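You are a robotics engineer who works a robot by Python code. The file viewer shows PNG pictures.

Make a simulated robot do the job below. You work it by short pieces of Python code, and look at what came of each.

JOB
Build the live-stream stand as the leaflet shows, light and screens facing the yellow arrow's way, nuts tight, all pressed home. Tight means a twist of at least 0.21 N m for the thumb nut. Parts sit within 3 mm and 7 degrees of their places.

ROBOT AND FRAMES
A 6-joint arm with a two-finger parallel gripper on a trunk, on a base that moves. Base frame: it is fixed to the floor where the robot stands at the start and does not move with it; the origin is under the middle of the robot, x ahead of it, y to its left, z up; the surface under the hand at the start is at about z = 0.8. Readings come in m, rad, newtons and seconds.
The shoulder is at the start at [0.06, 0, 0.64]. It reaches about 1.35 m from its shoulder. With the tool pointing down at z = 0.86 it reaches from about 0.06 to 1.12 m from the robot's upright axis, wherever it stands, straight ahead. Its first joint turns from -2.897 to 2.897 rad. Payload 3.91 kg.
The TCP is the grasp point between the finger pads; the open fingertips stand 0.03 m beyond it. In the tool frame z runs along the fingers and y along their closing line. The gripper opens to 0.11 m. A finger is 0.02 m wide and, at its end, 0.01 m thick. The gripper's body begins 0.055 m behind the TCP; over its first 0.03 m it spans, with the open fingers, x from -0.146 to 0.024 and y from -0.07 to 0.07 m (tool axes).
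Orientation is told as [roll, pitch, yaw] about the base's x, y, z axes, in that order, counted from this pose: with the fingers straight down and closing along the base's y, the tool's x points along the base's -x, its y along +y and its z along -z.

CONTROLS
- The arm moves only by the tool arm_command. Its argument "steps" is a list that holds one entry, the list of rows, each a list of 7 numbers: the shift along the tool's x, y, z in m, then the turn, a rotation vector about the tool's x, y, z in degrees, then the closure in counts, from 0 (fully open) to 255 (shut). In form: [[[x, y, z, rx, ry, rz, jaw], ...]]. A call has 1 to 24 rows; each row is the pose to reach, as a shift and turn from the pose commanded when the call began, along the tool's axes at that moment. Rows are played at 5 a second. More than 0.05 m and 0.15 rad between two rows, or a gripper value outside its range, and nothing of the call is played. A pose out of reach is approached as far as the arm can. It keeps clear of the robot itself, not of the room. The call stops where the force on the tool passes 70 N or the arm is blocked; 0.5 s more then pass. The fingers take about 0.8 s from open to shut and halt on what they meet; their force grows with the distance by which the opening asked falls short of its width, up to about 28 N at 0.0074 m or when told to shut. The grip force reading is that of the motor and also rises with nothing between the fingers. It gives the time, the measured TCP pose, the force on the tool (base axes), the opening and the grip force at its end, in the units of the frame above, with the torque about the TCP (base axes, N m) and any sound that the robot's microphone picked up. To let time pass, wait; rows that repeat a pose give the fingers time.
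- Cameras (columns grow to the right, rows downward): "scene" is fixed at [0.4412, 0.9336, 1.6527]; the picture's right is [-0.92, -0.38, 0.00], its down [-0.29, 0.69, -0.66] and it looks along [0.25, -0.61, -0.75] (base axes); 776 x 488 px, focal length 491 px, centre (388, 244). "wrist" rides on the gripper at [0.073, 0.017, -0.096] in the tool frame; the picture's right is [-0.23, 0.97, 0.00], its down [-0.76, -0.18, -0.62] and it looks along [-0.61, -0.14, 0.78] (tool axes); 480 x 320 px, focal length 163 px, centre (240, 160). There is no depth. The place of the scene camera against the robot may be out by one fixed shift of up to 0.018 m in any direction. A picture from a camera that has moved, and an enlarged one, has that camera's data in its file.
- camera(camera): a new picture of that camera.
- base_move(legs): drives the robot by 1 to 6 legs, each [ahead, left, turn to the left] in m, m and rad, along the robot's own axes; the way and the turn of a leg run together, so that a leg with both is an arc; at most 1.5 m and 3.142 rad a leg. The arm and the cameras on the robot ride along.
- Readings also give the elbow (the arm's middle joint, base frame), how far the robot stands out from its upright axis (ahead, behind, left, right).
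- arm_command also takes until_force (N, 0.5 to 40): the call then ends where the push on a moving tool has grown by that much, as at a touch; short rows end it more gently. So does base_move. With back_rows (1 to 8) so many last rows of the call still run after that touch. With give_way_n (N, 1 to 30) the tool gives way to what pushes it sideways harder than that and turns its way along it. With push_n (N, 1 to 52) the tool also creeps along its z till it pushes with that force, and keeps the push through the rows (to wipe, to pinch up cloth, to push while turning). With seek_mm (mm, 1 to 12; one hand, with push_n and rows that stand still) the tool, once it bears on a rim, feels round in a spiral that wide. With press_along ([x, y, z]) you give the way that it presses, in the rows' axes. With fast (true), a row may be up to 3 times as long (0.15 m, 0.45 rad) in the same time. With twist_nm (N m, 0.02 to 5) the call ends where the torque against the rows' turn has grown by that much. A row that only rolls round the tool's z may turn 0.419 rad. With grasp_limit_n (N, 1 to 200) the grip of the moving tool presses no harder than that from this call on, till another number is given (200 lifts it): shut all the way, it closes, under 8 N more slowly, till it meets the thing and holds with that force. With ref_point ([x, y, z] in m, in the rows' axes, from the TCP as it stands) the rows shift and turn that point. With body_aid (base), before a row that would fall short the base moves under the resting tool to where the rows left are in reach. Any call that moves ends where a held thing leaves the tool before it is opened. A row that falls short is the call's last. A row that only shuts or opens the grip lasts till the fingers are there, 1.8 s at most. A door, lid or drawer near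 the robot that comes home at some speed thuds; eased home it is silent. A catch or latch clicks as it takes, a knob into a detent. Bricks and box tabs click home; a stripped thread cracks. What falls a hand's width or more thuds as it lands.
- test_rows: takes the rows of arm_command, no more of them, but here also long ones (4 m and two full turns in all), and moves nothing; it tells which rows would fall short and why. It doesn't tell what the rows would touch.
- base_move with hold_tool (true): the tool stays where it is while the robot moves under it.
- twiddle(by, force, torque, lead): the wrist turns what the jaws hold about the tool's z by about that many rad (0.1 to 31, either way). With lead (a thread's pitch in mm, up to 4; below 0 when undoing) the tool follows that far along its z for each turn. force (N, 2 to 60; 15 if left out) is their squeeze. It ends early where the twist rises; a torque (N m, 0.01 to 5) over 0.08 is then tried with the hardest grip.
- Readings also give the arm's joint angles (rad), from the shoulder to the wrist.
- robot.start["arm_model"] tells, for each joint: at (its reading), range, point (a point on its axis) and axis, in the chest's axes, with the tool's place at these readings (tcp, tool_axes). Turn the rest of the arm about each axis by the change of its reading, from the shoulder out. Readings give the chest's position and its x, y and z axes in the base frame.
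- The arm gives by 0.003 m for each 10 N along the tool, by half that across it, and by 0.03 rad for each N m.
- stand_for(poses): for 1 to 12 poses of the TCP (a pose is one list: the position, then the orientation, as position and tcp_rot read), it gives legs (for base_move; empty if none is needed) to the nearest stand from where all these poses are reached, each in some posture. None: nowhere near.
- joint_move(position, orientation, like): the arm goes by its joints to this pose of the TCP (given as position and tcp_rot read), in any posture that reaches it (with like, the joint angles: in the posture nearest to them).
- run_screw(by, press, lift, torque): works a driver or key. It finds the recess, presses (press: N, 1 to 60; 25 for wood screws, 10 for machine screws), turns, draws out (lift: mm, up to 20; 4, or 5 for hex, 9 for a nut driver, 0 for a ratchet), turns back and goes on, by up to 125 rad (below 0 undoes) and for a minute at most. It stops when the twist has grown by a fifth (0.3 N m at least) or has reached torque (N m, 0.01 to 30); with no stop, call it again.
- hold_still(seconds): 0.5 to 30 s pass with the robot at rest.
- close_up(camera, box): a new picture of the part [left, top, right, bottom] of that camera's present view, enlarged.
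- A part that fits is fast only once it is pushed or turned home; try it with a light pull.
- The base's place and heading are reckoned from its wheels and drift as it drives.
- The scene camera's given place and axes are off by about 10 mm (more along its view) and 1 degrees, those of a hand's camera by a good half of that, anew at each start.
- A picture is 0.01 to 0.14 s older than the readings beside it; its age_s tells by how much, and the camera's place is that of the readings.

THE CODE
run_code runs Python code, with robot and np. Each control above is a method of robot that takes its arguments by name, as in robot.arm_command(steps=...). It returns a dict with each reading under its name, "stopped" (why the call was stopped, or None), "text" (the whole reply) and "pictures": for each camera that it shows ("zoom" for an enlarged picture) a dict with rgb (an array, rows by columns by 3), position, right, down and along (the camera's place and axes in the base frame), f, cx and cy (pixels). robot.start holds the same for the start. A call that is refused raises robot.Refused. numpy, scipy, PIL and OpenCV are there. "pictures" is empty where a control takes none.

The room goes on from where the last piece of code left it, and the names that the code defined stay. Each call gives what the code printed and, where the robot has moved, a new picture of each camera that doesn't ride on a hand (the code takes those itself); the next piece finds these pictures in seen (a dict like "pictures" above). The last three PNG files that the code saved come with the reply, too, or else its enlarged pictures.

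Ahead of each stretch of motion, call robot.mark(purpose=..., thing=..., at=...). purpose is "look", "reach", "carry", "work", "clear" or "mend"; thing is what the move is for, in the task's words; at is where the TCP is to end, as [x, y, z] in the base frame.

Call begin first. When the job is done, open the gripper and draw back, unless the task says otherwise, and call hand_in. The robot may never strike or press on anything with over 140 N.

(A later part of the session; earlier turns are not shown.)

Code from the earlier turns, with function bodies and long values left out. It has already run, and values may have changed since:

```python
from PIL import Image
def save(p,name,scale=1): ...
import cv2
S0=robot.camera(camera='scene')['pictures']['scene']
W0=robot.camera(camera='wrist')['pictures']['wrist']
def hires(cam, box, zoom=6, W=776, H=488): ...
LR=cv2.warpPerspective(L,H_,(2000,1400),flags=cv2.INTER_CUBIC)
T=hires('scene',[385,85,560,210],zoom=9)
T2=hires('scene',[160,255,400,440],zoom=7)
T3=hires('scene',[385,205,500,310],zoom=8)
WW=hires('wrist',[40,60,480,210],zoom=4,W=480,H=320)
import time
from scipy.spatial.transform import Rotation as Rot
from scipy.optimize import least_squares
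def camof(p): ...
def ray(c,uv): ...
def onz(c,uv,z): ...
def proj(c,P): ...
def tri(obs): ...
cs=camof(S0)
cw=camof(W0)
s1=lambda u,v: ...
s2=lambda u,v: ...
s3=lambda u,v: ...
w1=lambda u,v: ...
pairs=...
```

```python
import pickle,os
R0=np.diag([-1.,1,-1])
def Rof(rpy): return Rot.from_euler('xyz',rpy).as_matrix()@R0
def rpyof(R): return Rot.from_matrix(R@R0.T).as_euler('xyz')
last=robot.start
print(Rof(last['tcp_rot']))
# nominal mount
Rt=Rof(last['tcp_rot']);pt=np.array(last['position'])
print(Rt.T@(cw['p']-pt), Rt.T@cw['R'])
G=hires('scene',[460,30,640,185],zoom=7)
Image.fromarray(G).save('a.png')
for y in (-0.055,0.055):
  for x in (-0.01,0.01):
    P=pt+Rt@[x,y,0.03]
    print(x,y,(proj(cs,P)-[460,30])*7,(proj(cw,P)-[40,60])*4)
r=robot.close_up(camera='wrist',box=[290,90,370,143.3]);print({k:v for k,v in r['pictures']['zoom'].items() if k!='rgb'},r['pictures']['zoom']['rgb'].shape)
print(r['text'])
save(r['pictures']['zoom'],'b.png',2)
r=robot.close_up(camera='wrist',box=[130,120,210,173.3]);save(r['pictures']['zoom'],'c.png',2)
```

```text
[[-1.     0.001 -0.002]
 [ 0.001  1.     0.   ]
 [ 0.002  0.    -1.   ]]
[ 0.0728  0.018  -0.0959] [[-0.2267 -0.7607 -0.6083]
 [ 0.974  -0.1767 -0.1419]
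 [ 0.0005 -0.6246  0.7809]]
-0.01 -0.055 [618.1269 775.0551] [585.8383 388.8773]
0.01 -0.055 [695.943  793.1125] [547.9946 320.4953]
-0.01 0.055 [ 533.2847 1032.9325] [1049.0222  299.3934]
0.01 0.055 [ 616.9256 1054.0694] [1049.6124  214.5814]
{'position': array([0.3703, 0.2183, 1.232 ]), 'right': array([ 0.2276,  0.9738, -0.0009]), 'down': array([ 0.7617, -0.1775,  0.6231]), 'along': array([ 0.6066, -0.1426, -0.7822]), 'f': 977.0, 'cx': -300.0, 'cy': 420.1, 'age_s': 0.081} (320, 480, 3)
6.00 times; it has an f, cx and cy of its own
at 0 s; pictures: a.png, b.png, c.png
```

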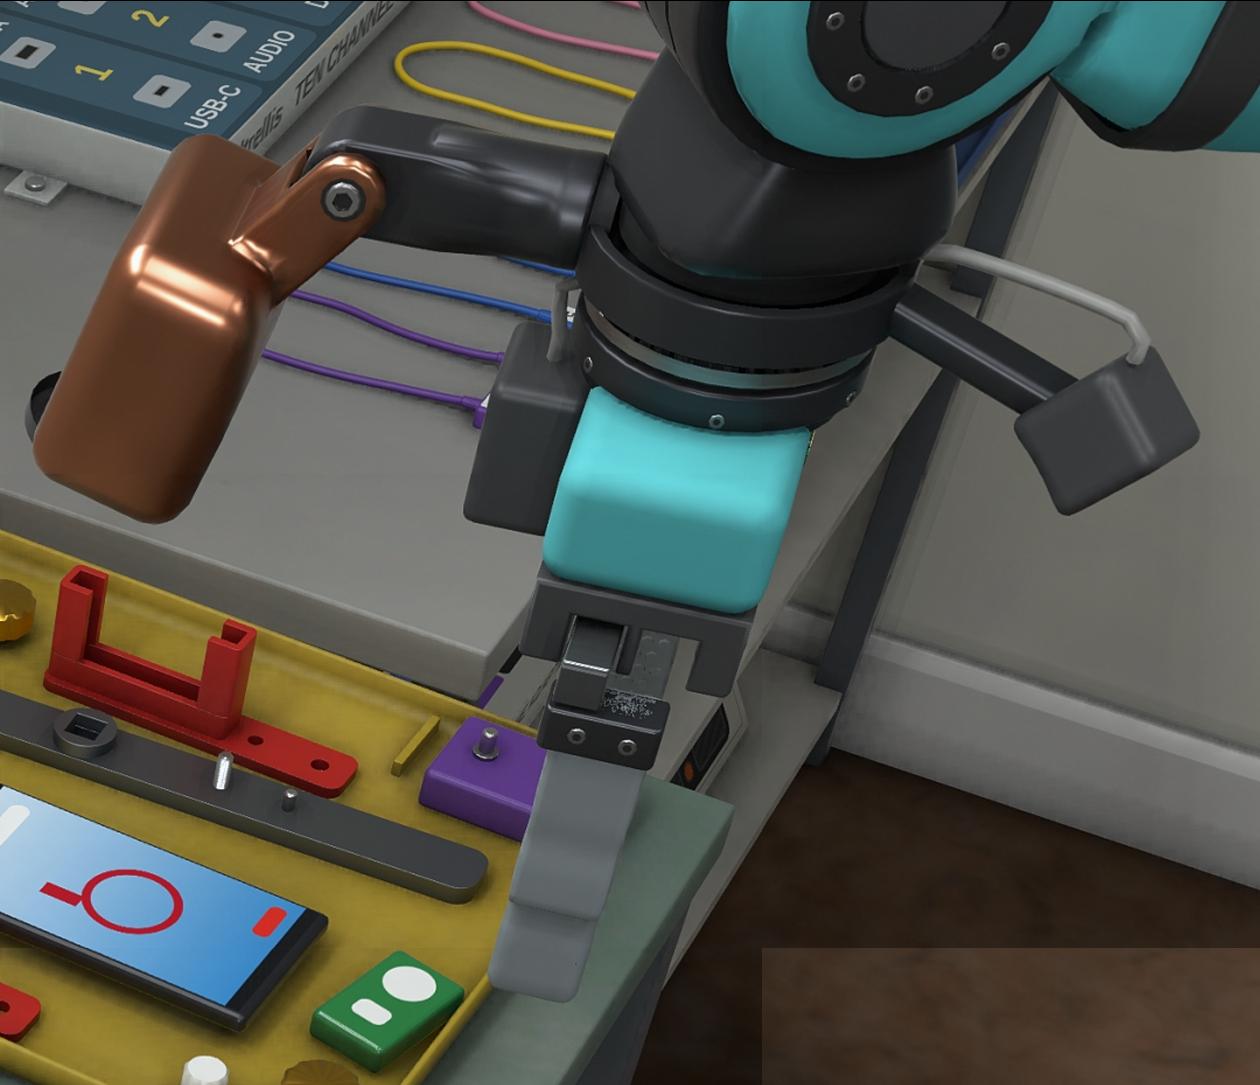

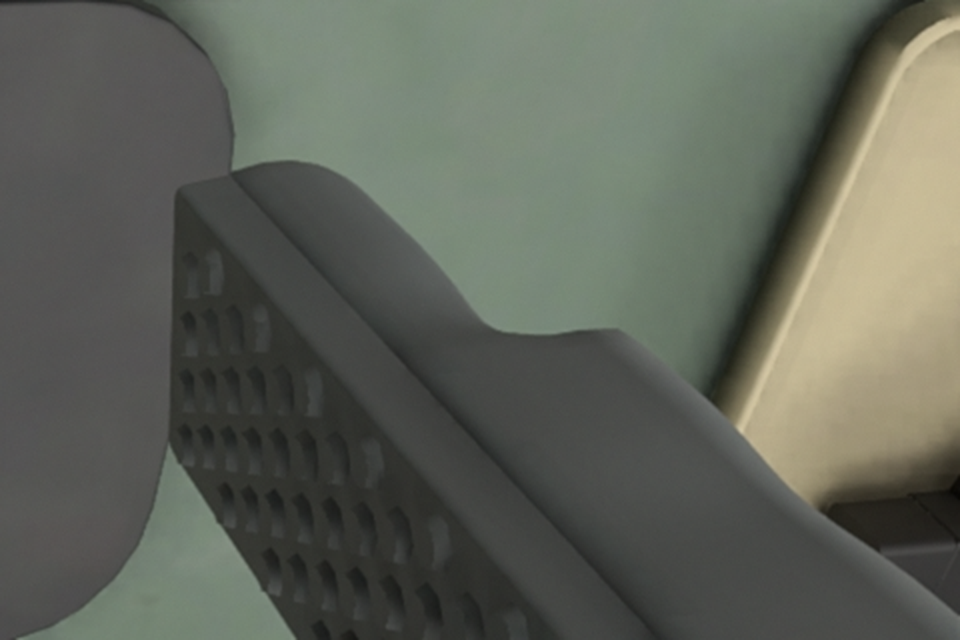

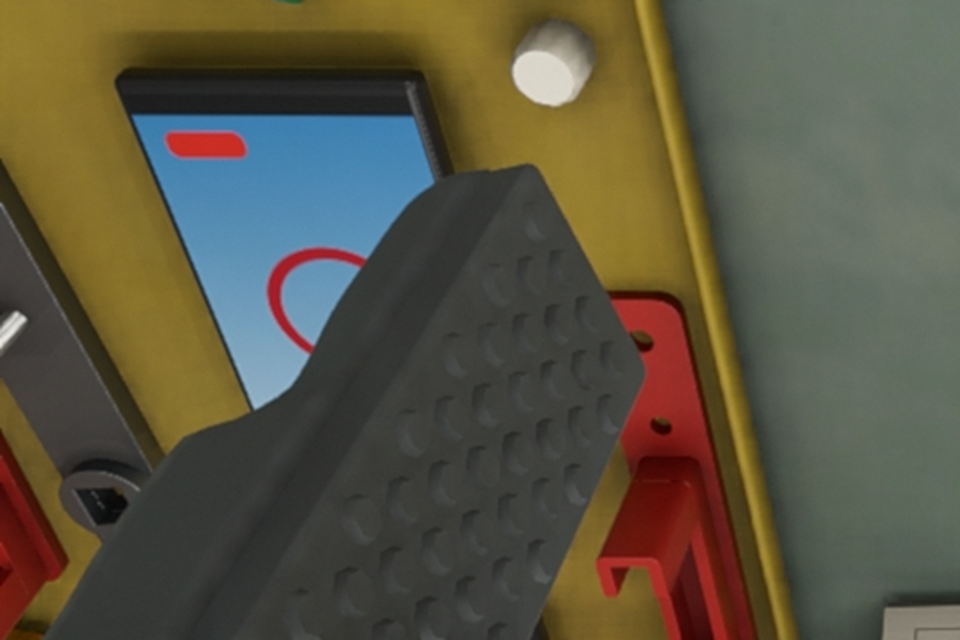

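```python
from PIL import ImageDraw,ImageFont
FW=977.0/6; 
p=robot.close_up(camera='scene',box=[100,100,100+776/6,100+488/6])['pictures']['zoom'];FS=p['f']/6;print(FS,p['cx'],p['cy'])
CAM={'scene':(776,488,FS),'wrist':(480,320,FW)}
def mosaic(cam,box,zoom=6):
    W,H,f0=CAM[cam]
    l,t,r_,b=[int(x) for x in box]
    out=np.zeros((H*zoom,W*zoom,3),np.uint8)
    tw,th=W/zoom,H/zoom
    nx=max(1,int(np.ceil((r_-l-2)/(tw-2))));ny=max(1,int(np.ceil((b-t-2)/(th-2))))
    for j in range(ny):
        for i in range(nx):
            xx=min(l+i*int(tw-2),W-tw); yy=min(t+j*int(th-2),H-th)
            p=robot.close_up(camera=cam,box=[xx,yy,xx+tw,yy+th])['pictures']['zoom']
            ox=W/2*zoom-p['cx'];oy=H/2*zoom-p['cy']
            assert abs(p['f']/f0-zoom)<0.01
            ix,iy=int(round(ox)),int(round(oy))
            im=np.asarray(p['rgb']).astype(np.uint8)
            if abs(ix-ox)>0.15 or abs(iy-oy)>0.15:
                im=cv2.warpAffine(im,np.array([[1,0,ox-ix],[0,1,oy-iy]]),(W,H),borderMode=cv2.BORDER_REPLICATE)
            out[iy:iy+H,ix:ix+W]=im[:out.shape[0]-iy,:out.shape[1]-ix]
    return out,p
MNT_R=Rt.T@cw['R'];MNT_p=Rt.T@(cw['p']-pt)
SN={}
def snap(name,wbox=(0,0,480,260),sbox=(380,130,510,300)):
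    d={}
    d['wrist'],p=mosaic('wrist',wbox)
    c=camof(p)
    d['Rt']=c['R']@MNT_R.T
    d['pt']=c['p']-d['Rt']@MNT_p
    if sbox is not None: d['scene'],_=mosaic('scene',sbox)
    d['w']=last['gripper_width']
    SN[name]=d
    return d
t0=time.time()
snap('s0',wbox=(0,0,480,320),sbox=(110,20,660,488));print(time.time()-t0)
CAL=np.zeros(12)
def getcam(name,cam,cal=None):
    cal=CAL if cal is None else cal
    W,H,f0=CAM[cam]
    if cam=='scene':
        return dict(p=cs['p']+cal[0:3],R=Rot.from_rotvec(cal[3:6]).as_matrix()@cs['R'],f=f0*6,cx=W*3,cy=H*3)
    d=SN[name]
    return dict(p=d['pt']+d['Rt']@(MNT_p+cal[6:9]),R=d['Rt']@Rot.from_rotvec(cal[9:12]).as_matrix()@MNT_R,f=f0*6,cx=W*3,cy=H*3)
# observations in 6x pixels
OBS={}
def ob(pt_,name,cam,uv): OBS.setdefault(pt_,{})[(name,cam)]=np.array(uv,float)
for k,(a,b) in pairs.items():
    ob(k,'s0','scene',np.array(a)*6);ob(k,'s0','wrist',np.array(b)*6)
TOOLOBS=[('s0','wrist',[0.01,0.0549,0.03],np.array([304.7,105.7])*6,8),('s0','wrist',[-0.01,0.0549,0.03],np.array([304.2,127.5])*6,8),
('s0','wrist',[0.01,-0.0549,0.03],np.array([174.4,133.6])*6,8),('s0','wrist',[-0.01,-0.0549,0.03],np.array([183.9,151.5])*6,8),
('s0','scene',[0,0.064,0.029],(np.array([531,995])/7+[460,30])*6,5)]
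SAMEZ=[['tip','a1','a2'],['rib','rib2']]
PTS={}
def bundle(verbose=True):
    global CAL
    names=[k for k in OBS if len(OBS[k])>=2]
    x0=np.concatenate([CAL]+[tri([(getcam(*k),uv) for k,uv in OBS[n].items()])[0] for n in names])
    def res(x):
        cal=x[:12];P=dict(zip(names,x[12:].reshape(-1,3)));r=[]
        cams={}
        for n in names:
            for k,uv in OBS[n].items():
                if k not in cams: cams[k]=getcam(*k,cal)
                r+=list((proj(cams[k],P[n])-uv)/1.5)
        for nm,cam,q,uv,s in TOOLOBS:
            r+=list((proj(getcam(nm,cam,cal),SN[nm]['pt']+SN[nm]['Rt']@q)-uv)/s)
        for g in SAMEZ:
            g=[n for n in g if n in P]
            z=np.array([P[n][2] for n in g]);r+=list((z-z.mean())/0.0003)
        r+=list(cal/np.repeat([0.015,0.017,0.005,0.01],3))
        return np.array(r)
    s=least_squares(res,x0,loss='soft_l1',x_scale=0.01)
    CAL=s.x[:12];PTS.update(dict(zip(names,s.x[12:].reshape(-1,3))))
    C=np.linalg.inv(s.jac.T@s.jac)
    print('cal',CAL,'\nsd',np.sqrt(np.diag(C))[:12])
    if verbose:
        for n in names: print(n,PTS[n],[round(float(np.linalg.norm(proj(getcam(*k),PTS[n])-uv)),1) for k,uv in OBS[n].items()])
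        for nm,cam,q,uv,s_ in TOOLOBS: print(nm,cam,proj(getcam(nm,cam),SN[nm]['pt']+SN[nm]['Rt']@q)-uv)
bundle()
```

```text
491.2166666666667 1728.4 864.3
52.310574769973755
cal [ 0.0016 -0.0121 -0.0051  0.0204  0.006  -0.0168 -0.0061 -0.0019  0.0007 -0.0018 -0.0053 -0.0045] 
sd [0.0072 0.011  0.0134 0.0082 0.0099 0.0077 0.0015 0.0013 0.0015 0.0065 0.0094 0.0077]
stud [0.5961 0.251  0.8349] [0.7, 0.9]
tip [0.5179 0.2665 0.8139] [0.6, 0.6]
a1 [0.5394 0.2429 0.8139] [0.5, 0.7]
a2 [0.5468 0.2814 0.8139] [0.6, 0.8]
knob [ 0.5425 -0.0065  0.8151] [1.3, 2.2]
nut [ 0.5025 -0.0088  0.822 ] [1.1, 1.4]
rem [ 0.4856 -0.0812  0.814 ] [0.5, 0.5]
red [ 0.5407 -0.0937  0.8163] [1.2, 1.7]
bar [ 0.635  -0.1878  0.8119] [0.1, 0.2]
rib [0.6072 0.5714 0.8096] [0.9, 1.0]
rib2 [0.6262 0.6681 0.8095] [0.6, 0.6]
s0 wrist [-1.8546 -1.1558]
s0 wrist [-1.6808  3.4657]
s0 wrist [ 1.4944 -1.7735]
s0 wrist [ 3.8701 -0.3181]
s0 scene [ 0.8036 -1.7421]
at 0 s; pictures: 128_zoom.png, 129_zoom.png, 130_zoom.png
```

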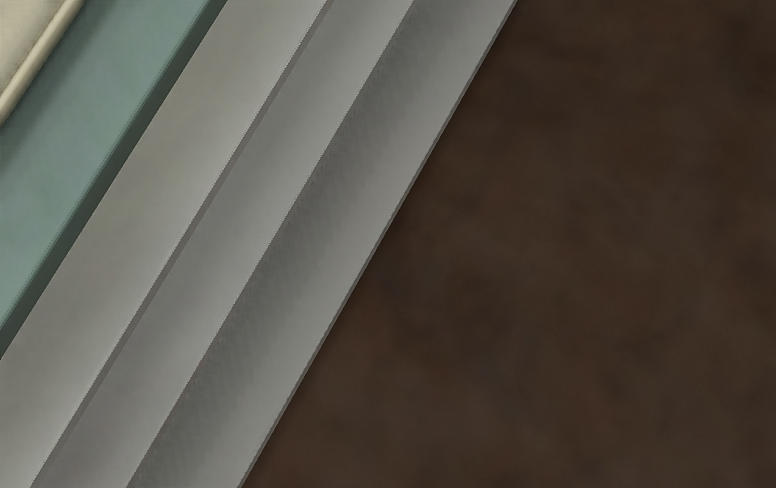

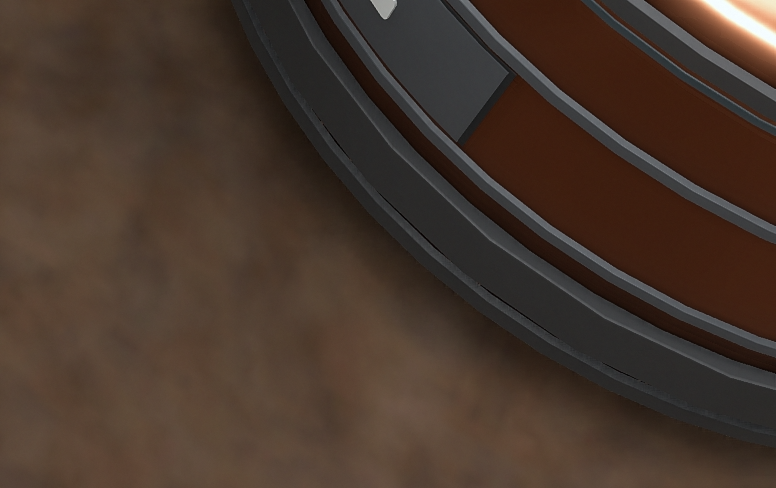

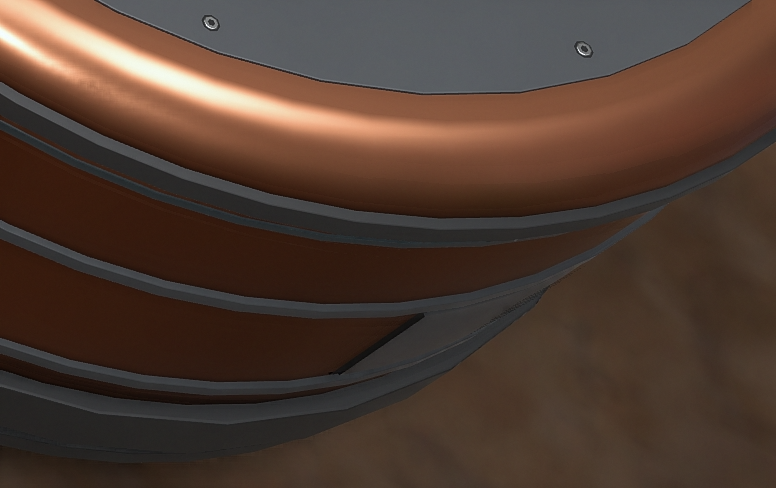

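```python
try: FONT=ImageFont.load_default(size=14)
except: FONT=ImageFont.load_default()
def rz(a): return Rot.from_euler('z',a,degrees=True).as_matrix()
def ortho(name,cam,ctr,size,res=0.0002,yaw=0,grid=0.01,gamma=1.0,draw=True,axes=None):
    # picture: right = +x' , up = +y'  (x' turned by yaw)
    c=getcam(name,cam);sx,sy=size if hasattr(size,'__len__') else (size,size)
    nx,ny=int(round(sx/res)),int(round(sy/res))
    A=rz(yaw) if axes is None else axes
    X,Y=np.meshgrid((np.arange(nx)+.5-nx/2)*res,-(np.arange(ny)+.5-ny/2)*res)
    P=np.array(ctr,float)+X[...,None]*A[:,0]+Y[...,None]*A[:,1]
    uv=(proj(c,P)-0.5).astype('f4')
    bad=((P-c['p'])@c['R'][:,2])<0.01;uv[bad]=-10
    im=cv2.remap(SN[name][cam],uv[...,0],uv[...,1],cv2.INTER_CUBIC)
    if gamma!=1: im=(255*(im/255.)**gamma).astype('u1')
    if not draw: return im
    I=Image.fromarray(im);d=ImageDraw.Draw(I,'RGBA')
    for k in range(-int(sx/2/grid),int(sx/2/grid)+1):
        x=nx/2+k*grid/res;d.line([x,0,x,ny],fill=(0,255,255,130 if k==0 else 55));d.text((x+2,0),'%g'%round(k*grid*1000),fill=(255,255,0),font=FONT)
    for k in range(-int(sy/2/grid),int(sy/2/grid)+1):
        y=ny/2-k*grid/res;d.line([0,y,nx,y],fill=(0,255,255,130 if k==0 else 55));d.text((0,y),'%g'%round(k*grid*1000),fill=(255,255,0),font=FONT)
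    return np.array(I)
def show(ims,fn='a.png',cols=None):
    if not isinstance(ims,list): ims=[ims]
    cols=cols or len(ims);rows=[ims[i:i+cols] for i in range(0,len(ims),cols)]
    Wd=max(sum(i.shape[1]+4 for i in r) for r in rows);Ht=sum(max(i.shape[0] for i in r)+4 for r in rows)
    o=np.full((Ht,Wd,3),255,'u1');y=0
    for r in rows:
        x=0
        for i in r: o[y:y+i.shape[0],x:x+i.shape[1]]=i;x+=i.shape[1]+4
        y+=max(i.shape[0] for i in r)+4
    Image.fromarray(o).save(fn)
show(ortho('s0','scene',[0.75,0.25,0.803],(0.8,1.2),res=0.0009,grid=0.05))
print(np.degrees(np.arctan2(*(PTS['a2']-PTS['a1'])[[1,0]]))-90, np.degrees(np.arctan2(*(PTS['stud']-PTS['tip'])[[1,0]])))
C=getcam('s0','scene')
bl=onz(C,np.array((318,281))*6,0.8);br=onz(C,np.array((416.5,171))*6,0.8);print(bl,br)
e=(br-bl)/np.linalg.norm(br-bl)
for b,uv in ((bl,(237.5,163.5)),(br,(364.5,62.5))):
    d=ray(C,np.array(uv)*6);print(C['p']+d*((b-C['p'])@e)/(d@e))
```

```text
-10.948298495096864 -11.20926152496438
[0.8085 0.4069 0.8   ] [0.7304 0.0005 0.8   ]
[0.956  0.3786 1.0553]
[ 0.8781 -0.0279  1.0565]
at 0 s; pictures: a.png
```

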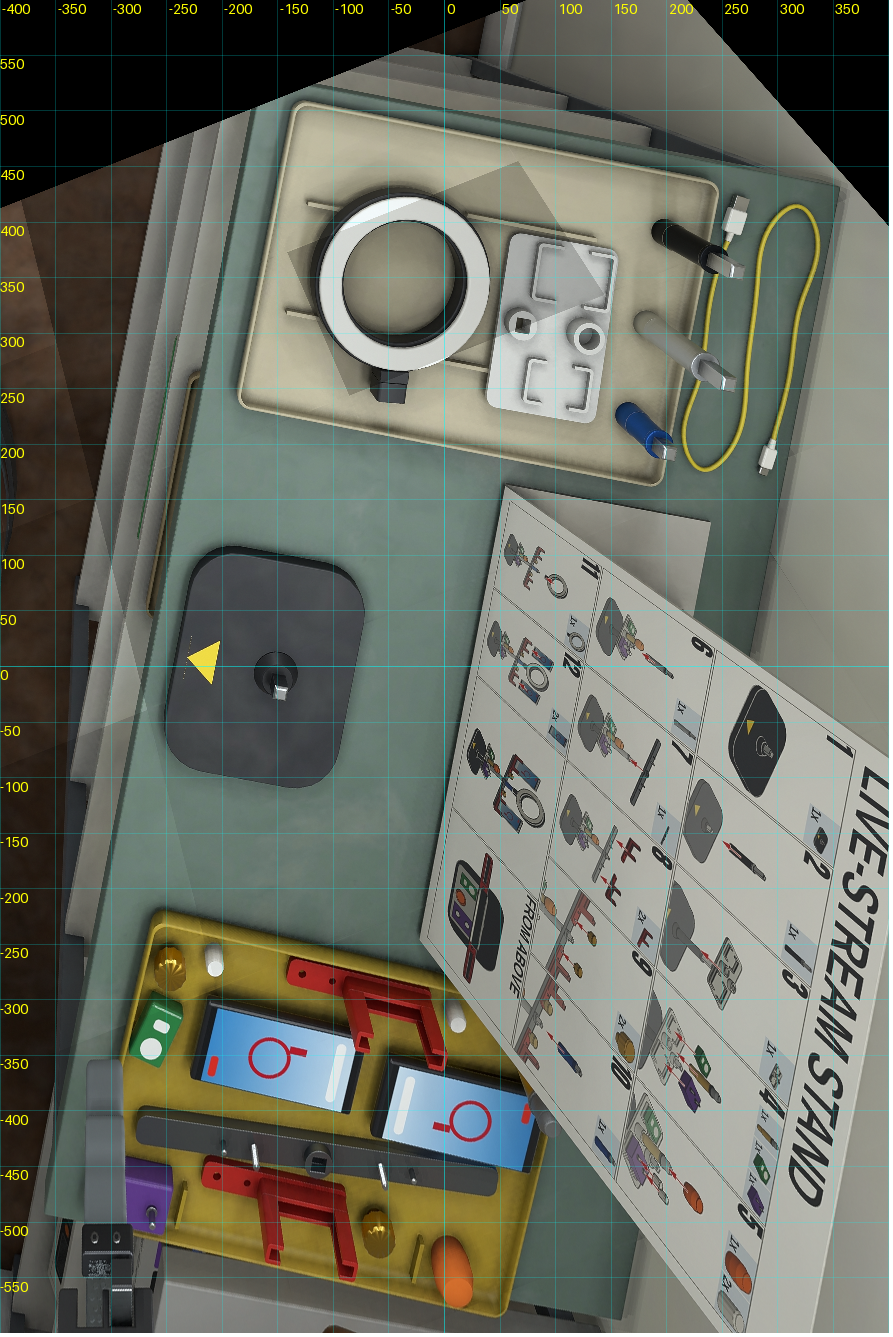

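```python
TY=-11.0
def side(name,cam,ctr,size,res=0.0002,**k):
    c=getcam(name,cam);d=np.array(ctr)-c['p'];d[2]=0;d/=np.linalg.norm(d)
    A=np.array([[d[1],-d[0],0],[0,0,1],-d]).T
    return ortho(name,cam,ctr,size,res,axes=A,**k)
C=getcam('s0','scene')
P={}
for n,uv in dict(black=s2(249,668),grey=s2(473,441),blue=s2(677,238)).items():
    P[n]=onz(C,np.array(uv)*6,0.803);print(n,P[n])
ims=[side('s0','scene',P[n]+[0,0,0.05],(0.06,0.16),res=0.0002,gamma=0.7) for n in P]
ims.append(side('s0','scene',[*PTS['stud'][:2],0.85],(0.06,0.16),gamma=0.7))
show(ims)
```

```text
black [0.9503 0.6401 0.803 ]
grey [0.934  0.5566 0.803 ]
blue [0.9171 0.4742 0.803 ]
at 0 s; pictures: a.png
```

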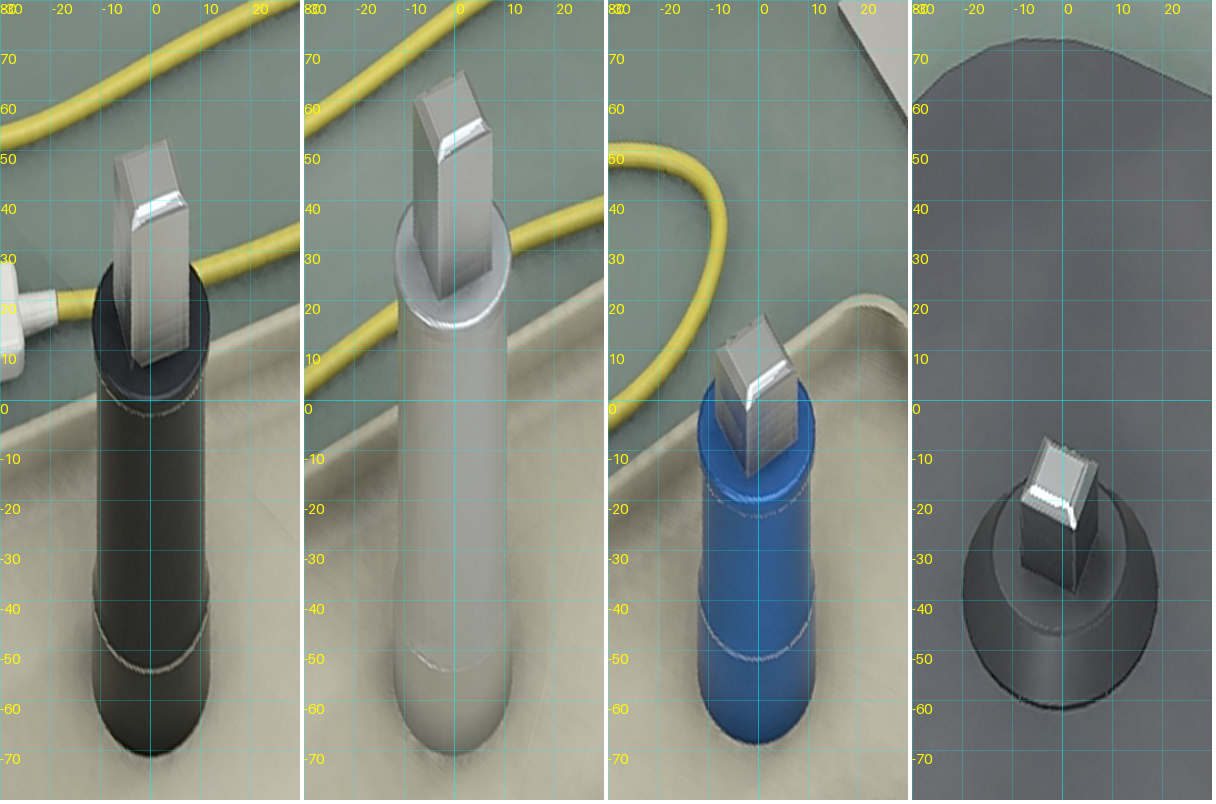

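```python
LOG=[]
def upd(r,pr=True):
    global last
    last=r;LOG.append({k:v for k,v in r.items() if k!='pictures'})
    if pr:
        extra=[l for l in r['text'].split('\n') if l.split(':')[0] not in ('t','position','tcp_rot','force','wrist_torque','gripper_width','finger_force','joint angles','elbow','robot x, y, heading','stands out','chest position','chest axes')]
        print('t',r['t'],'p',r['position'],'rpy',np.round(np.degrees(r['tcp_rot']),2),'F',r['force'],'T',r['wrist_torque'],'w',r['gripper_width'],r['finger_force'],'|',r['stopped'],extra)
    return r
def pose(): return np.array(last['position'],float),Rof(last['tcp_rot'])
def Ry_(yaw): return rz(yaw)@R0
def jawc(w): return float(np.clip(round(255*(1-w/0.11)),0,255))
JAW=0
def plan(wps,p0=None,R0_=None,j0=None,vmax=0.044,wmax=0.135,blend=0.03,acc=0.5):
    # wps: (p,R,jaw); rounded polyline, eased at both ends
    if p0 is None: p0,R0_=pose()
    j0=JAW if j0 is None else j0
    Ps=[np.array(p0,float)];Rs=[R0_];Js=[j0]
    for w in wps:
        Ps.append(np.array(w[0],float));Rs.append(Rs[-1] if w[1] is None else w[1]);Js.append(Js[-1] if len(w)<3 or w[2] is None else w[2])
    dp=[];dq=[];dj=[];ds=0.02
    for i in range(len(Ps)-1):
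        rv=Rot.from_matrix(Rs[i+1]@Rs[i].T).as_rotvec()
        L=max(np.linalg.norm(Ps[i+1]-Ps[i])/vmax,np.linalg.norm(rv)/wmax,0.2)
        n=max(2,int(round(L/ds)))
        for t in np.arange(n)/n:
            dp.append(Ps[i]+t*(Ps[i+1]-Ps[i]));dq.append(Rot.from_rotvec(rv*t).as_matrix()@Rs[i]);dj.append(Js[i]+t*(Js[i+1]-Js[i]))
    dp.append(Ps[-1]);dq.append(Rs[-1]);dj.append(Js[-1])
    X=np.hstack([np.array(dp),np.array(dq).reshape(-1,9),np.array(dj)[:,None]])
    k=max(1,int(blend/vmax/ds))
    k=min(k,len(X)-1)
    Xp=np.vstack([2*X[0]-X[k:0:-1],X,2*X[-1]-X[-2:-k-2:-1]])
    X=np.array([Xp[i:i+2*k+1].mean(0) for i in range(len(X))])
    Ltot=(len(X)-1)*ds
    N=max(2,int(np.ceil(Ltot+1/acc-0.5)))
    v=np.minimum(1,np.minimum((np.arange(N)+0.8)*acc,(N-np.arange(N)-0.4)*acc*0.8))
    while v.sum()<Ltot:
        N+=1;v=np.minimum(1,np.minimum((np.arange(N)+0.8)*acc,(N-np.arange(N)-0.4)*acc*0.8))
    s=np.cumsum(v)/v.sum()*(len(X)-1)
    out=[]
    for si in s:
        i=min(int(si),len(X)-2);x=X[i]+(si-i)*(X[i+1]-X[i])
        U,_,Vt=np.linalg.svd(x[3:12].reshape(3,3));out.append((x[:3],U@Vt,float(x[12])))
    return out
def torows(seq,p0,Rr):
    return [[*map(float,Rr.T@(p-p0)),*map(float,np.degrees(Rot.from_matrix(Rr.T@R).as_rotvec())),float(np.clip(round(j),0,255))] for p,R,j in seq]
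def play(seq,base=None,pr=True,**kw):
    global JAW,CMD
    p0,Rr=pose() if base is None else base
    n=int(np.ceil(len(seq)/24));m=int(np.ceil(len(seq)/n))
    for i in range(0,len(seq),m):
        part=seq[i:i+m]
        r=upd(robot.arm_command(steps=[torows(part,p0,Rr)],**kw),pr)
        JAW=part[-1][2];p0,Rr=part[-1][:2];CMD=(p0,Rr)
        if r['stopped']: CMD=pose();break
    return r
def go(wps,base=None,test=False,vmax=0.044,wmax=0.135,blend=0.03,**kw):
    b=pose() if base is None else base
    seq=plan(wps,b[0],b[1],vmax=vmax,wmax=wmax,blend=blend)
    if test:
        sub=seq if len(seq)<=24 else [seq[int(round(i))] for i in np.linspace(0,len(seq)-1,24)]
        print(len(seq),'rows;',robot.test_rows(steps=[torows(sub,*b)])['text']);return
    return play(seq,base=b,**kw)
def mark(purpose,thing,at): robot.mark(purpose=purpose,thing=thing,at=[float(round(x,4)) for x in at])
def blank(): Image.new('RGB',(8,8)).save('a.png')
go([([0.95,0.64,0.905],Ry_(79),0)],test=True)
mark('reach','black pole',[0.95,0.64,0.905])
r=upd(robot.base_move(legs=[[0.027,0.138,0.0]]));print(r['text'])
snap('s1',wbox=(0,0,480,220),sbox=None)
show([cv2.resize(SN['s1']['wrist'][:1320],None,fx=0.5,fy=0.5,interpolation=cv2.INTER_AREA)])
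```

```text
18 rows; would fall short: row 16, 17, 18 (row 16: the arm is stretched; short by 0.031 m and 0.07 rad; no clear posture reaches the last pose from here; it does with the base 0.2 m ahead and 0.0 to the left; with body_aid the robot looks for a place from which the rows are in reach)
t 1.6 p [0.4703, 0.3362, 1.1364] rpy [-0.06  0.11 -0.11] F [-0.2, 0.3, 0.2] T [0.0, 0.01, 0.01] w 0.1098 0.1 | None []
t: 1.6
position: [0.4703, 0.3362, 1.1364]
tcp_rot: [-0.001, 0.002, -0.002]
force: [-0.2, 0.3, 0.2]
wrist_torque: [0.0, 0.01, 0.01]
gripper_width: 0.1098
finger_force: 0.1
joint angles: [-0.485, -0.257, 0.0, 1.696, 0.0, 1.702, 0.483]
elbow: [-0.0051, 0.0851, 1.2234]
robot x, y, heading: [0.0286, 0.1374, -0.004]
stands out: [0.591, 0.305, 0.305, 0.305]
chest position: [0.0876, 0.135, 0.6394]
chest axes: [[1.0, -0.0022, -0.0017], [0.0022, 1.0, -0.0005], [0.0017, 0.0005, 1.0]]
at 2 s; pictures: scene, a.png
```

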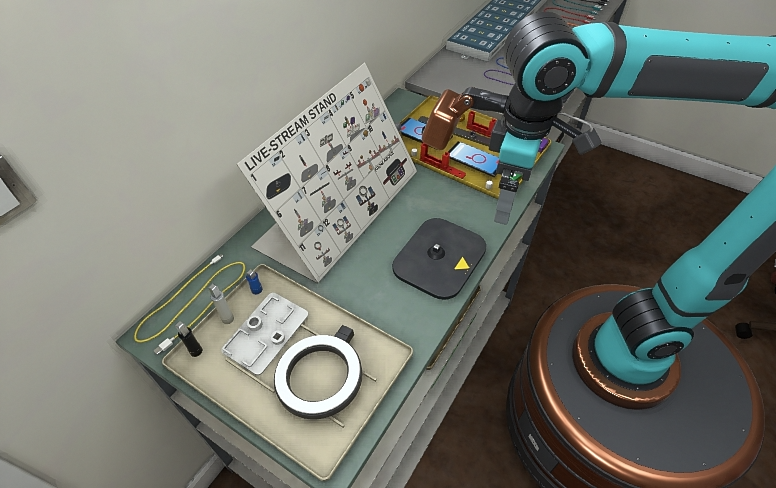

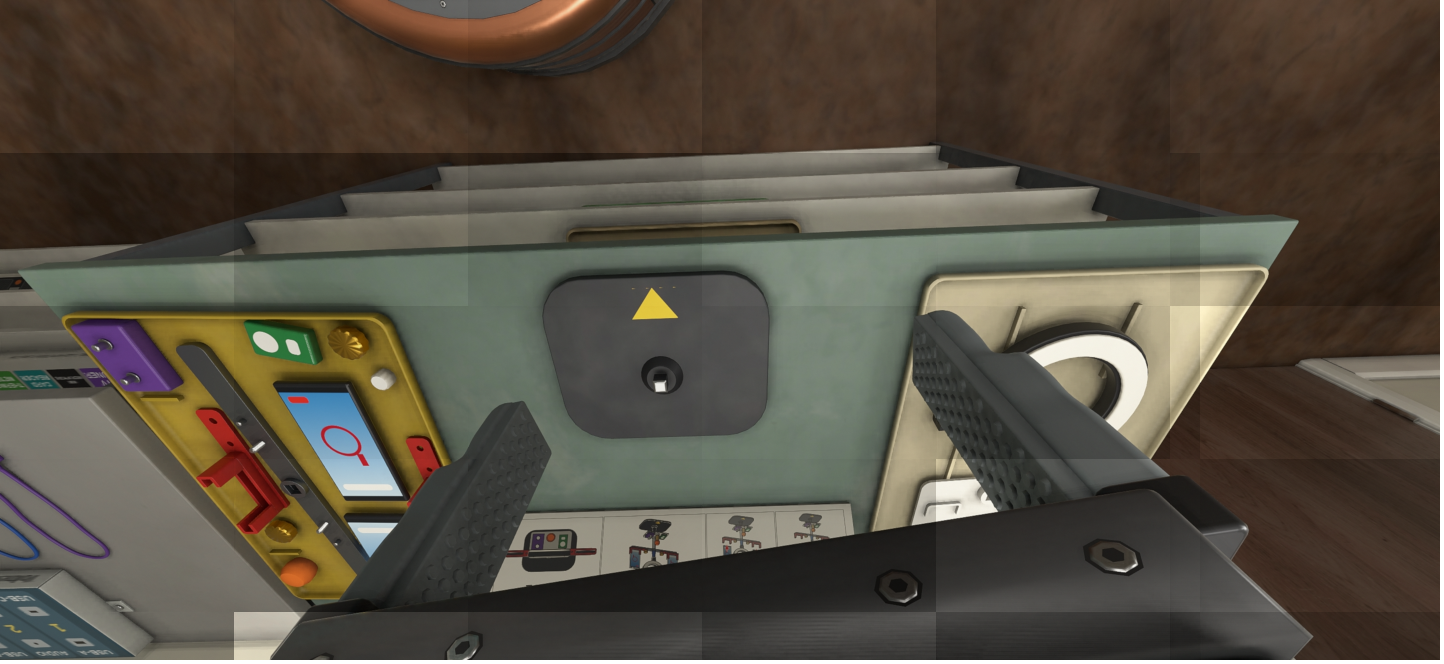

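```python
SN['s1']['scene'],_=mosaic('scene',(410,70,620,240))
ims=[]
for n,h in (('black',0.098),('grey',0.113),('blue',0.064)):
    p_=onz(C,proj(C,P[n]+[0,0,{'black':-0.0035,'grey':-0.0045,'blue':-0.004}[n]]),0.803);P[n]=p_;print(n,p_)
    ims.append(ortho('s0','scene',p_+[0,0,h],0.03,res=0.0001,yaw=TY,grid=0.005))
ims.append(ortho('s0','scene',PTS['stud'],0.03,res=0.0001,yaw=TY,grid=0.005))
def crop(name,cam,ctr,half=150,sc=2,gamma=1.0,marks=(),step=50):
    c=getcam(name,cam)
    uv=proj(c,ctr) if len(ctr)==3 else np.array(ctr)
    hx,hy=half if hasattr(half,'__len__') else (half,half)
    l,t=int(uv[0])-hx,int(uv[1])-hy
    im=np.array(Image.fromarray(SN[name][cam]).crop((l,t,l+2*hx,t+2*hy)).resize((int(2*hx*sc),int(2*hy*sc)),Image.BICUBIC))
    if gamma!=1: im=(255*(im/255.)**gamma).astype('u1')
    I=Image.fromarray(im);d=ImageDraw.Draw(I,'RGBA')
    for x in range(-(-l//step)*step,l+2*hx,step): d.line([(x-l)*sc,0,(x-l)*sc,I.height],fill=(0,255,255,45));d.text(((x-l)*sc+2,0),str(x),fill=(255,255,0),font=FONT)
    for y in range(-(-t//step)*step,t+2*hy,step): d.line([0,(y-t)*sc,I.width,(y-t)*sc],fill=(0,255,255,45));d.text((0,(y-t)*sc),str(y),fill=(255,255,0),font=FONT)
    for m in marks:
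        m=np.asarray(m,float)
        q=(proj(c,m)-[l,t])*sc
        if m.ndim==1: d.ellipse([q[0]-2,q[1]-2,q[0]+2,q[1]+2],fill=(255,0,255,255))
        else: d.line([tuple(x) for x in q],fill=(255,0,255,200))
    return np.array(I)
show(ims)
print(SN['s1']['pt'],rpyof(SN['s1']['Rt']),SN['s0']['pt'],rpyof(SN['s0']['Rt']))
```

```text
black [0.9482 0.6412 0.803 ]
grey [0.9314 0.5585 0.803 ]
blue [0.9148 0.4763 0.803 ]
[0.4699 0.3344 1.1363] [-0.0008  0.0063 -0.0023] [0.4429 0.2002 1.136 ] [ 0.     0.002 -0.001]
at 2 s; pictures: a.png
```

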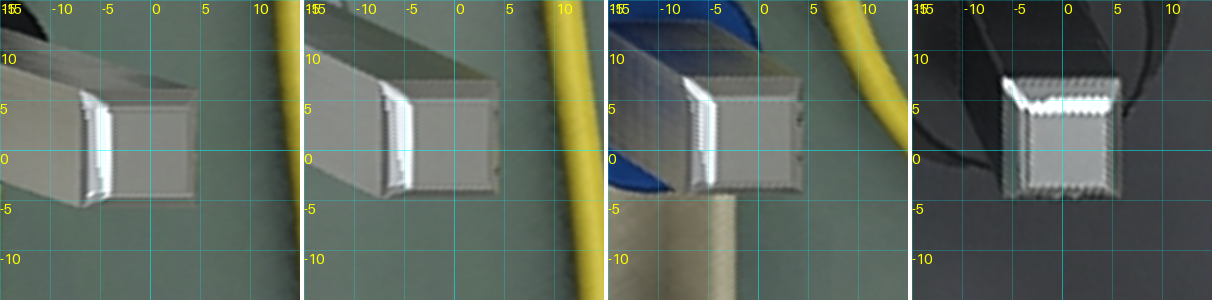

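```python
for i in range(3):
    r=robot.camera(camera='wrist');print(r['text']);print({k:v for k,v in r.items() if k not in('pictures','text')});print({k:v for k,v in r['pictures']['wrist'].items() if k!='rgb'})
p=robot.close_up(camera='wrist',box=[0,0,80,53])['pictures']['zoom'];print({k:v for k,v in p.items() if k!='rgb'})
q=SN['s1']['pt']+SN['s1']['Rt']@[0,0.064,0.029]
show([crop('s1','scene',q,100,2,marks=[q]),crop('s0','scene',SN['s0']['pt']+SN['s0']['Rt']@[0,0.064,0.029],100,2,marks=[SN['s0']['pt']+SN['s0']['Rt']@[0,0.064,0.029]])])
```

```text
taken
{'stopped': None, 'taken': ''}
{'position': array([0.3977, 0.3527, 1.2326]), 'right': array([ 0.2289,  0.9734, -0.0027]), 'down': array([ 0.7642, -0.178 ,  0.62  ]), 'along': array([ 0.603 , -0.144 , -0.7846]), 'f': 162.8, 'cx': 240.0, 'cy': 160.0, 'age_s': 0.076}
taken
{'stopped': None, 'taken': ''}
{'position': array([0.3977, 0.3527, 1.2326]), 'right': array([ 0.2289,  0.9734, -0.0027]), 'down': array([ 0.7642, -0.178 ,  0.62  ]), 'along': array([ 0.603 , -0.144 , -0.7846]), 'f': 162.8, 'cx': 240.0, 'cy': 160.0, 'age_s': 0.076}
taken
{'stopped': None, 'taken': ''}
{'position': array([0.3977, 0.3527, 1.2326]), 'right': array([ 0.2289,  0.9734, -0.0027]), 'down': array([ 0.7642, -0.178 ,  0.62  ]), 'along': array([ 0.603 , -0.144 , -0.7846]), 'f': 162.8, 'cx': 240.0, 'cy': 160.0, 'age_s': 0.076}
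{'position': array([0.3977, 0.3527, 1.2326]), 'right': array([ 0.2289,  0.9734, -0.0027]), 'down': array([ 0.7642, -0.178 ,  0.62  ]), 'along': array([ 0.603 , -0.144 , -0.7846]), 'f': 977.0, 'cx': 1440.0, 'cy': 960.0, 'age_s': 0.076}
at 2 s; pictures: a.png
```

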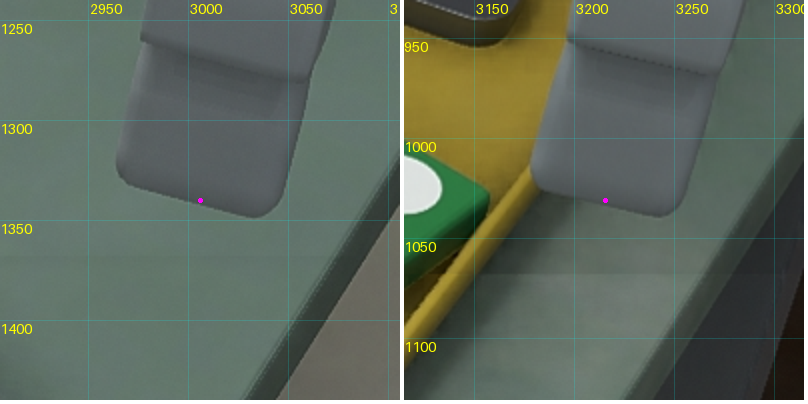

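```python
CMD=(np.array([0.4701,0.3353,1.1363]),Rof([-0.0005,0.002,-0.002]));NAVG=2
MNT_p0=np.array([0.073,0.017,-0.096])
def fuse(pr=True):
    # blend the noisy reading into my estimate of the commanded pose (free air only)
    global CMD,NAVG
    p,R=pose();dp=p-CMD[0];dr=Rot.from_matrix(R@CMD[1].T).as_rotvec()
    NAVG=min(NAVG+1,6)
    CMD=(CMD[0]+dp/NAVG,Rot.from_rotvec(dr/NAVG).as_matrix()@CMD[1])
    if pr: print('read-cmd mm',np.round(dp*1000,1),'mrad',np.round(dr*1000,1))
def mv(wps,free=True,**kw):
    global NAVG
    r=go(wps,base=CMD,**kw)
    if r is None: return
    if r['stopped']: NAVG=1
    elif free: fuse()
    return r
def snap(name,wbox=(80,0,400,208),sbox=None):
    d={}
    d['wrist'],p=mosaic('wrist',wbox)
    c=camof(p)
    d['Rc']=c['R']@MNT_R.T;d['pc']=c['p']-d['Rc']@MNT_p
    d['pr'],d['Rr']=pose()
    d['pt'],d['Rt']=CMD[0].copy(),CMD[1].copy();d['cmd']=(CMD[0].copy(),CMD[1].copy())
    print('cam-cmd mm',np.round((d['pc']-CMD[0])*1000,1),'mrad',np.round(Rot.from_matrix(d['Rc']@CMD[1].T).as_rotvec()*1000,1))
    if sbox is not None: d['scene'],_=mosaic('scene',sbox)
    d['w']=last['gripper_width']
    SN[name]=d
def sbox_at(P_,w=127,h=158):
    u,v=proj(getcam('s0','scene'),P_)/6
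    return (max(0,u-w/2),max(0,v-h/2),min(776,u+w/2),min(488,v+h/2))
def small(name,cam='wrist',box=None,s=0.4):
    im=SN[name][cam];ys,xs=np.nonzero(im[::6,::6].max(2)>0)
    im=im[ys.min()*6:ys.max()*6,xs.min()*6:xs.max()*6]
    return cv2.resize(im,None,fx=s,fy=s,interpolation=cv2.INTER_AREA)
SN['s1']['pt'],SN['s1']['Rt']=CMD[0].copy(),CMD[1].copy()
w=[([0.86,0.60,1.03],Ry_(79),jawc(0.045)),([0.948,0.641,0.955],None,None)]
mv(w,test=True)
mv(w)
snap('s2',wbox=(0,0,480,208),sbox=sbox_at([0.948,0.641,0.93]))
show([small('s2',s=0.5)])
```

```text
16 rows; every row is in reach
t 6.0 p [0.9448, 0.6413, 0.9555] rpy [-0.11  0.17 78.95] F [0.0, 0.4, 0.2] T [0.04, -0.01, -0.02] w 0.0456 0.0 | None ["joints allow a turn about the tool's z of: [3.665, -2.094]"]
read-cmd mm [-3.2  0.3  0.5] mrad [-3.3 -1.4 -0.8]
cam-cmd mm [ 0.2 -0.3  1. ] mrad [-2.6 -1.4 -4.6]
at 6 s; pictures: scene, a.png
```

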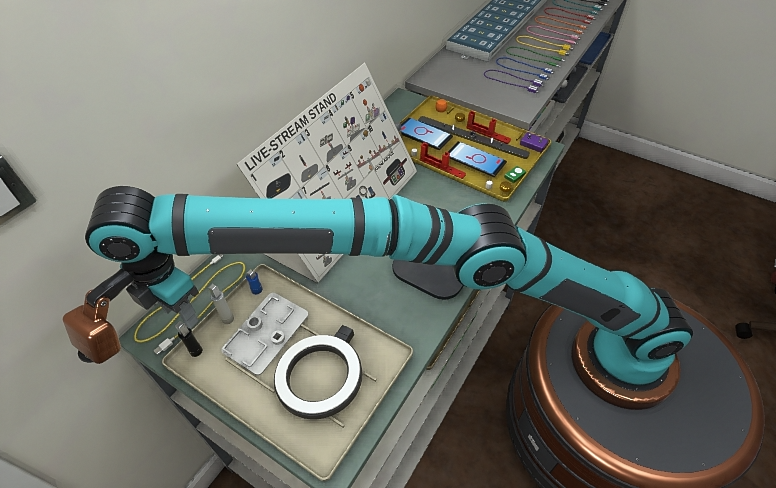

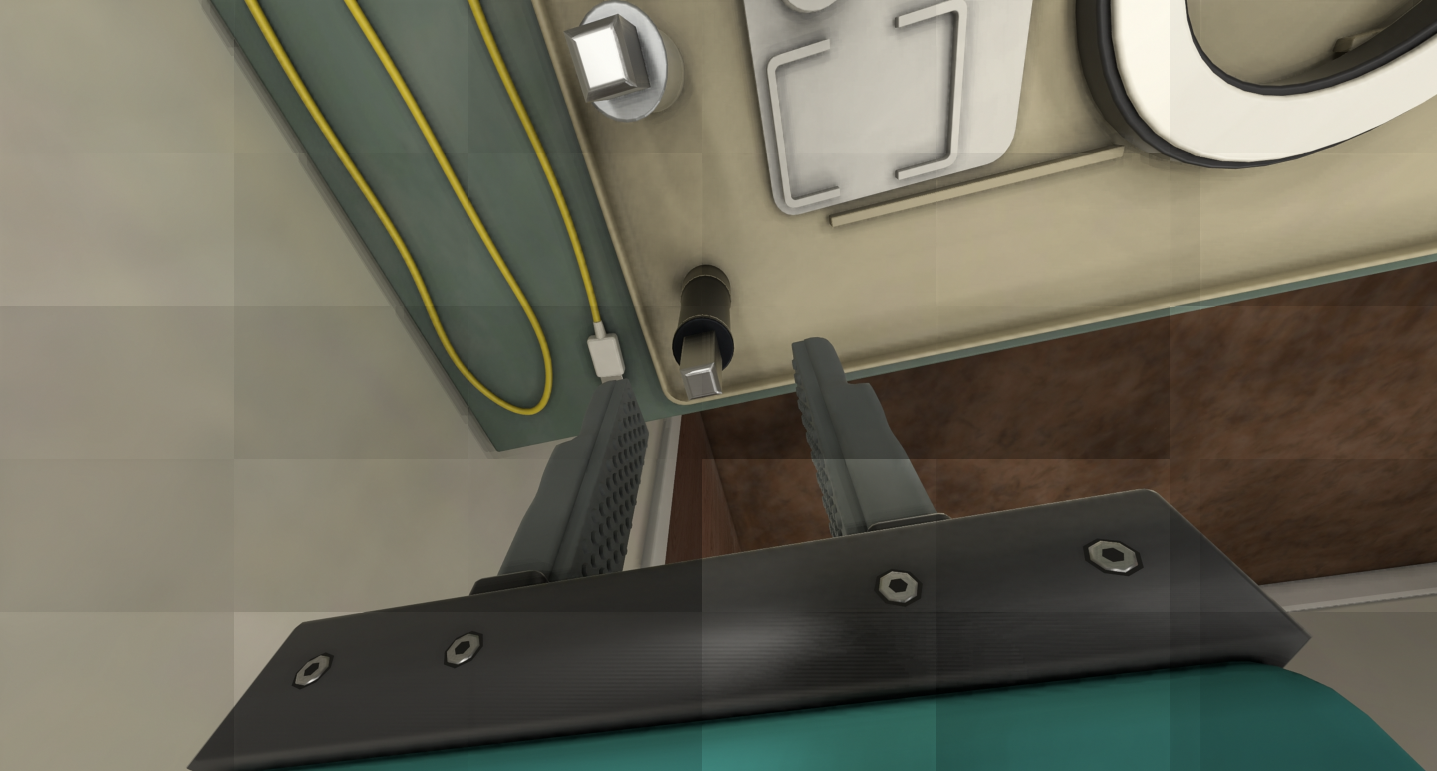

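```python
def g6(u,v): return np.array(s2(u,v))*6
for n,a,b in [('ktop',(137,488),(702,379)),('gtop',(369,224),(598,56)),('ribL',(463,725),(835,219)),('ribR',(796,949),(1118,150)),
 ('we1',(622,555),(829,43)),('we2',(688,598),(897,19)),('we3',(503,694),(838,190)),('we4',(568,740),(897,172)),('wc1',(446,657),(785,205)),('wc2',(630,773),(952,158)),('wc3',(745,634),(961,3))]:
    if n=='wc3': continue
    ob(n,'s0','scene',g6(*a));ob(n,'s2','wrist',np.array(b)*2.)
for n,b in dict(stud=(660,386),tip=(652,288),a1=(632,319),a2=(678,318),knob=(381,381),nut=(348,344),rem=(264,338),red=(298,400),bar=(293,487),rib=(1022,308),rib2=(1137,305)).items(): ob(n,'s1','wrist',np.array(b)*2.)
TOOLOBS.append(('s1','scene',[0,0.064,0.029],np.array([3003,1341.]),3))
TOOLOBS[4]=('s0','scene',[0,0.064,0.029],np.array([3215,1033.]),3)
SAMEZ=[['tip','a1','a2'],['rib','rib2','ribL','ribR'],['we1','we2','we3','we4','wc1','wc2']]
for n in SN: SN[n].setdefault('cmd',(SN[n]['pt'].copy(),SN[n]['Rt'].copy()))
SIG={'s0':(0.002,0.005)}
def bundle(verbose=True):
    global CAL
    names=[k for k in OBS if len(OBS[k])>=2]
    sn=sorted({k[0] for n in names for k in OBS[n] if k[1]=='wrist'}|{t[0] for t in TOOLOBS})
    d0=[np.r_[SN[s]['pt']-SN[s]['cmd'][0],Rot.from_matrix(SN[s]['Rt']@SN[s]['cmd'][1].T).as_rotvec()] for s in sn]
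    x0=np.concatenate([CAL]+d0+[tri([(getcam(*k),uv) for k,uv in OBS[n].items()])[0] for n in names])
    m=12+6*len(sn)
    def res(x):
        cal=x[:12];D=x[12:m].reshape(-1,6);P=dict(zip(names,x[m:].reshape(-1,3)));r=[]
        for s,d in zip(sn,D):
            SN[s]['pt']=SN[s]['cmd'][0]+d[:3];SN[s]['Rt']=Rot.from_rotvec(d[3:]).as_matrix()@SN[s]['cmd'][1]
            sg=SIG.get(s,(0.0008,0.002));r+=list(d[:3]/sg[0])+list(d[3:]/sg[1])
        cams={}
        for n in names:
            for k,uv in OBS[n].items():
                if k not in cams: cams[k]=getcam(*k,cal)
                r+=list((proj(cams[k],P[n])-uv)/1.5)
        for nm,cam,q,uv,s in TOOLOBS:
            r+=list((proj(getcam(nm,cam,cal),SN[nm]['pt']+SN[nm]['Rt']@q)-uv)/s)
        for g in SAMEZ:
            g=[n for n in g if n in P]
            z=np.array([P[n][2] for n in g]);r+=list((z-z.mean())/0.0003)
        r+=list(cal/np.repeat([0.015,0.017,0.005,0.01],3))
        return np.array(r)
    s=least_squares(res,x0,loss='soft_l1',x_scale=0.01);res(s.x)
    CAL=s.x[:12];PTS.update(dict(zip(names,s.x[m:].reshape(-1,3))))
    C=np.linalg.inv(s.jac.T@s.jac)
    print('cal',CAL,'\nsd ',np.sqrt(np.diag(C))[:12])
    for n_,d in zip(sn,s.x[12:m].reshape(-1,6)): print(n_,np.round(d*1000,1),end='; ')
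    print()
    if verbose:
        for n in names: print(n,PTS[n],[round(float(np.linalg.norm(proj(getcam(*k),PTS[n])-uv)),1) for k,uv in OBS[n].items()])
        print([(nm,cam,np.round(proj(getcam(nm,cam),SN[nm]['pt']+SN[nm]['Rt']@q)-uv,1).tolist()) for nm,cam,q,uv,s_ in TOOLOBS])
bundle()
def tp(name,q): return SN[name]['pt']+np.asarray(q,float)@SN[name]['Rt'].T
def padlines(name,w=None):
    w=(SN[name]['w'] if w is None else w)/2
    return [tp(name,[[.01,s*w,0],[.01,s*w,.03],[-.01,s*w,.03],[-.01,s*w,0]]) for s in (1,-1)]
show([crop('s2','wrist',tp('s2',[0,0,0.03]),(300,170),1.6,gamma=0.7,marks=padlines('s2')),crop('s2','scene',tp('s2',[0,0,0.03]),(140,140),2,gamma=0.7,marks=padlines('s2'))])
```

```text
cal [-0.0017 -0.0045  0.0059  0.0239  0.0042 -0.0137 -0.0056 -0.0027  0.0004 -0.0044 -0.007  -0.0092] 
sd  [0.0043 0.0029 0.0027 0.0036 0.0043 0.0041 0.0011 0.0009 0.0013 0.004  0.0046 0.0042]
s0 [-0.3  0.1  0.4 -1.2 -0.8 -1.6]; s1 [ 0.   0.  -0.3  0.1  0.2  0.1]; s2 [ 0.  -0.1  0.2  0.2  0.1  0.5]; 
stud [0.5986 0.2524 0.8319] [1.0, 1.1, 0.7]
tip [0.5195 0.2678 0.8105] [1.1, 0.7, 0.9]
a1 [0.5412 0.2436 0.8105] [1.0, 0.9, 1.6]
a2 [0.5488 0.2827 0.8105] [1.2, 0.6, 1.3]
knob [ 0.5449 -0.008   0.8117] [1.5, 2.0, 0.2]
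nut [ 0.5045 -0.0106  0.8175] [2.9, 0.7, 5.3]
rem [ 0.4869 -0.083   0.8113] [1.3, 1.9, 5.3]
red [ 0.5434 -0.0953  0.8146] [2.9, 0.3, 1.6]
bar [ 0.6393 -0.191   0.8083] [0.4, 0.5, 0.7]
rib [0.6091 0.577  0.8059] [1.6, 0.6, 0.9]
rib2 [0.6283 0.675  0.8058] [0.5, 0.3, 0.3]
ktop [0.9556 0.648  0.8982] [0.5, 0.3]
gtop [0.9408 0.5631 0.9098] [0.5, 0.1]
ribL [0.8893 0.6423 0.8059] [1.4, 0.7]
ribR [0.7736 0.6644 0.8058] [0.8, 0.4]
we1 [0.8761 0.5834 0.8079] [3.6, 0.7]
we2 [0.8517 0.587  0.8079] [2.4, 0.7]
we3 [0.8851 0.6313 0.8076] [3.3, 1.0]
we4 [0.8605 0.6351 0.8076] [3.7, 1.2]
wc1 [0.9078 0.6277 0.8076] [8.7, 1.6]
wc2 [0.8387 0.6389 0.8079] [1.6, 0.8]
[('s0', 'wrist', [-2.0, 1.0]), ('s0', 'wrist', [-2.5, 4.7]), ('s0', 'wrist', [3.3, -2.8]), ('s0', 'wrist', [5.0, -1.4]), ('s0', 'scene', [0.2, -0.5]), ('s1', 'scene', [0.7, -0.5])]
at 6 s; pictures: a.png
```

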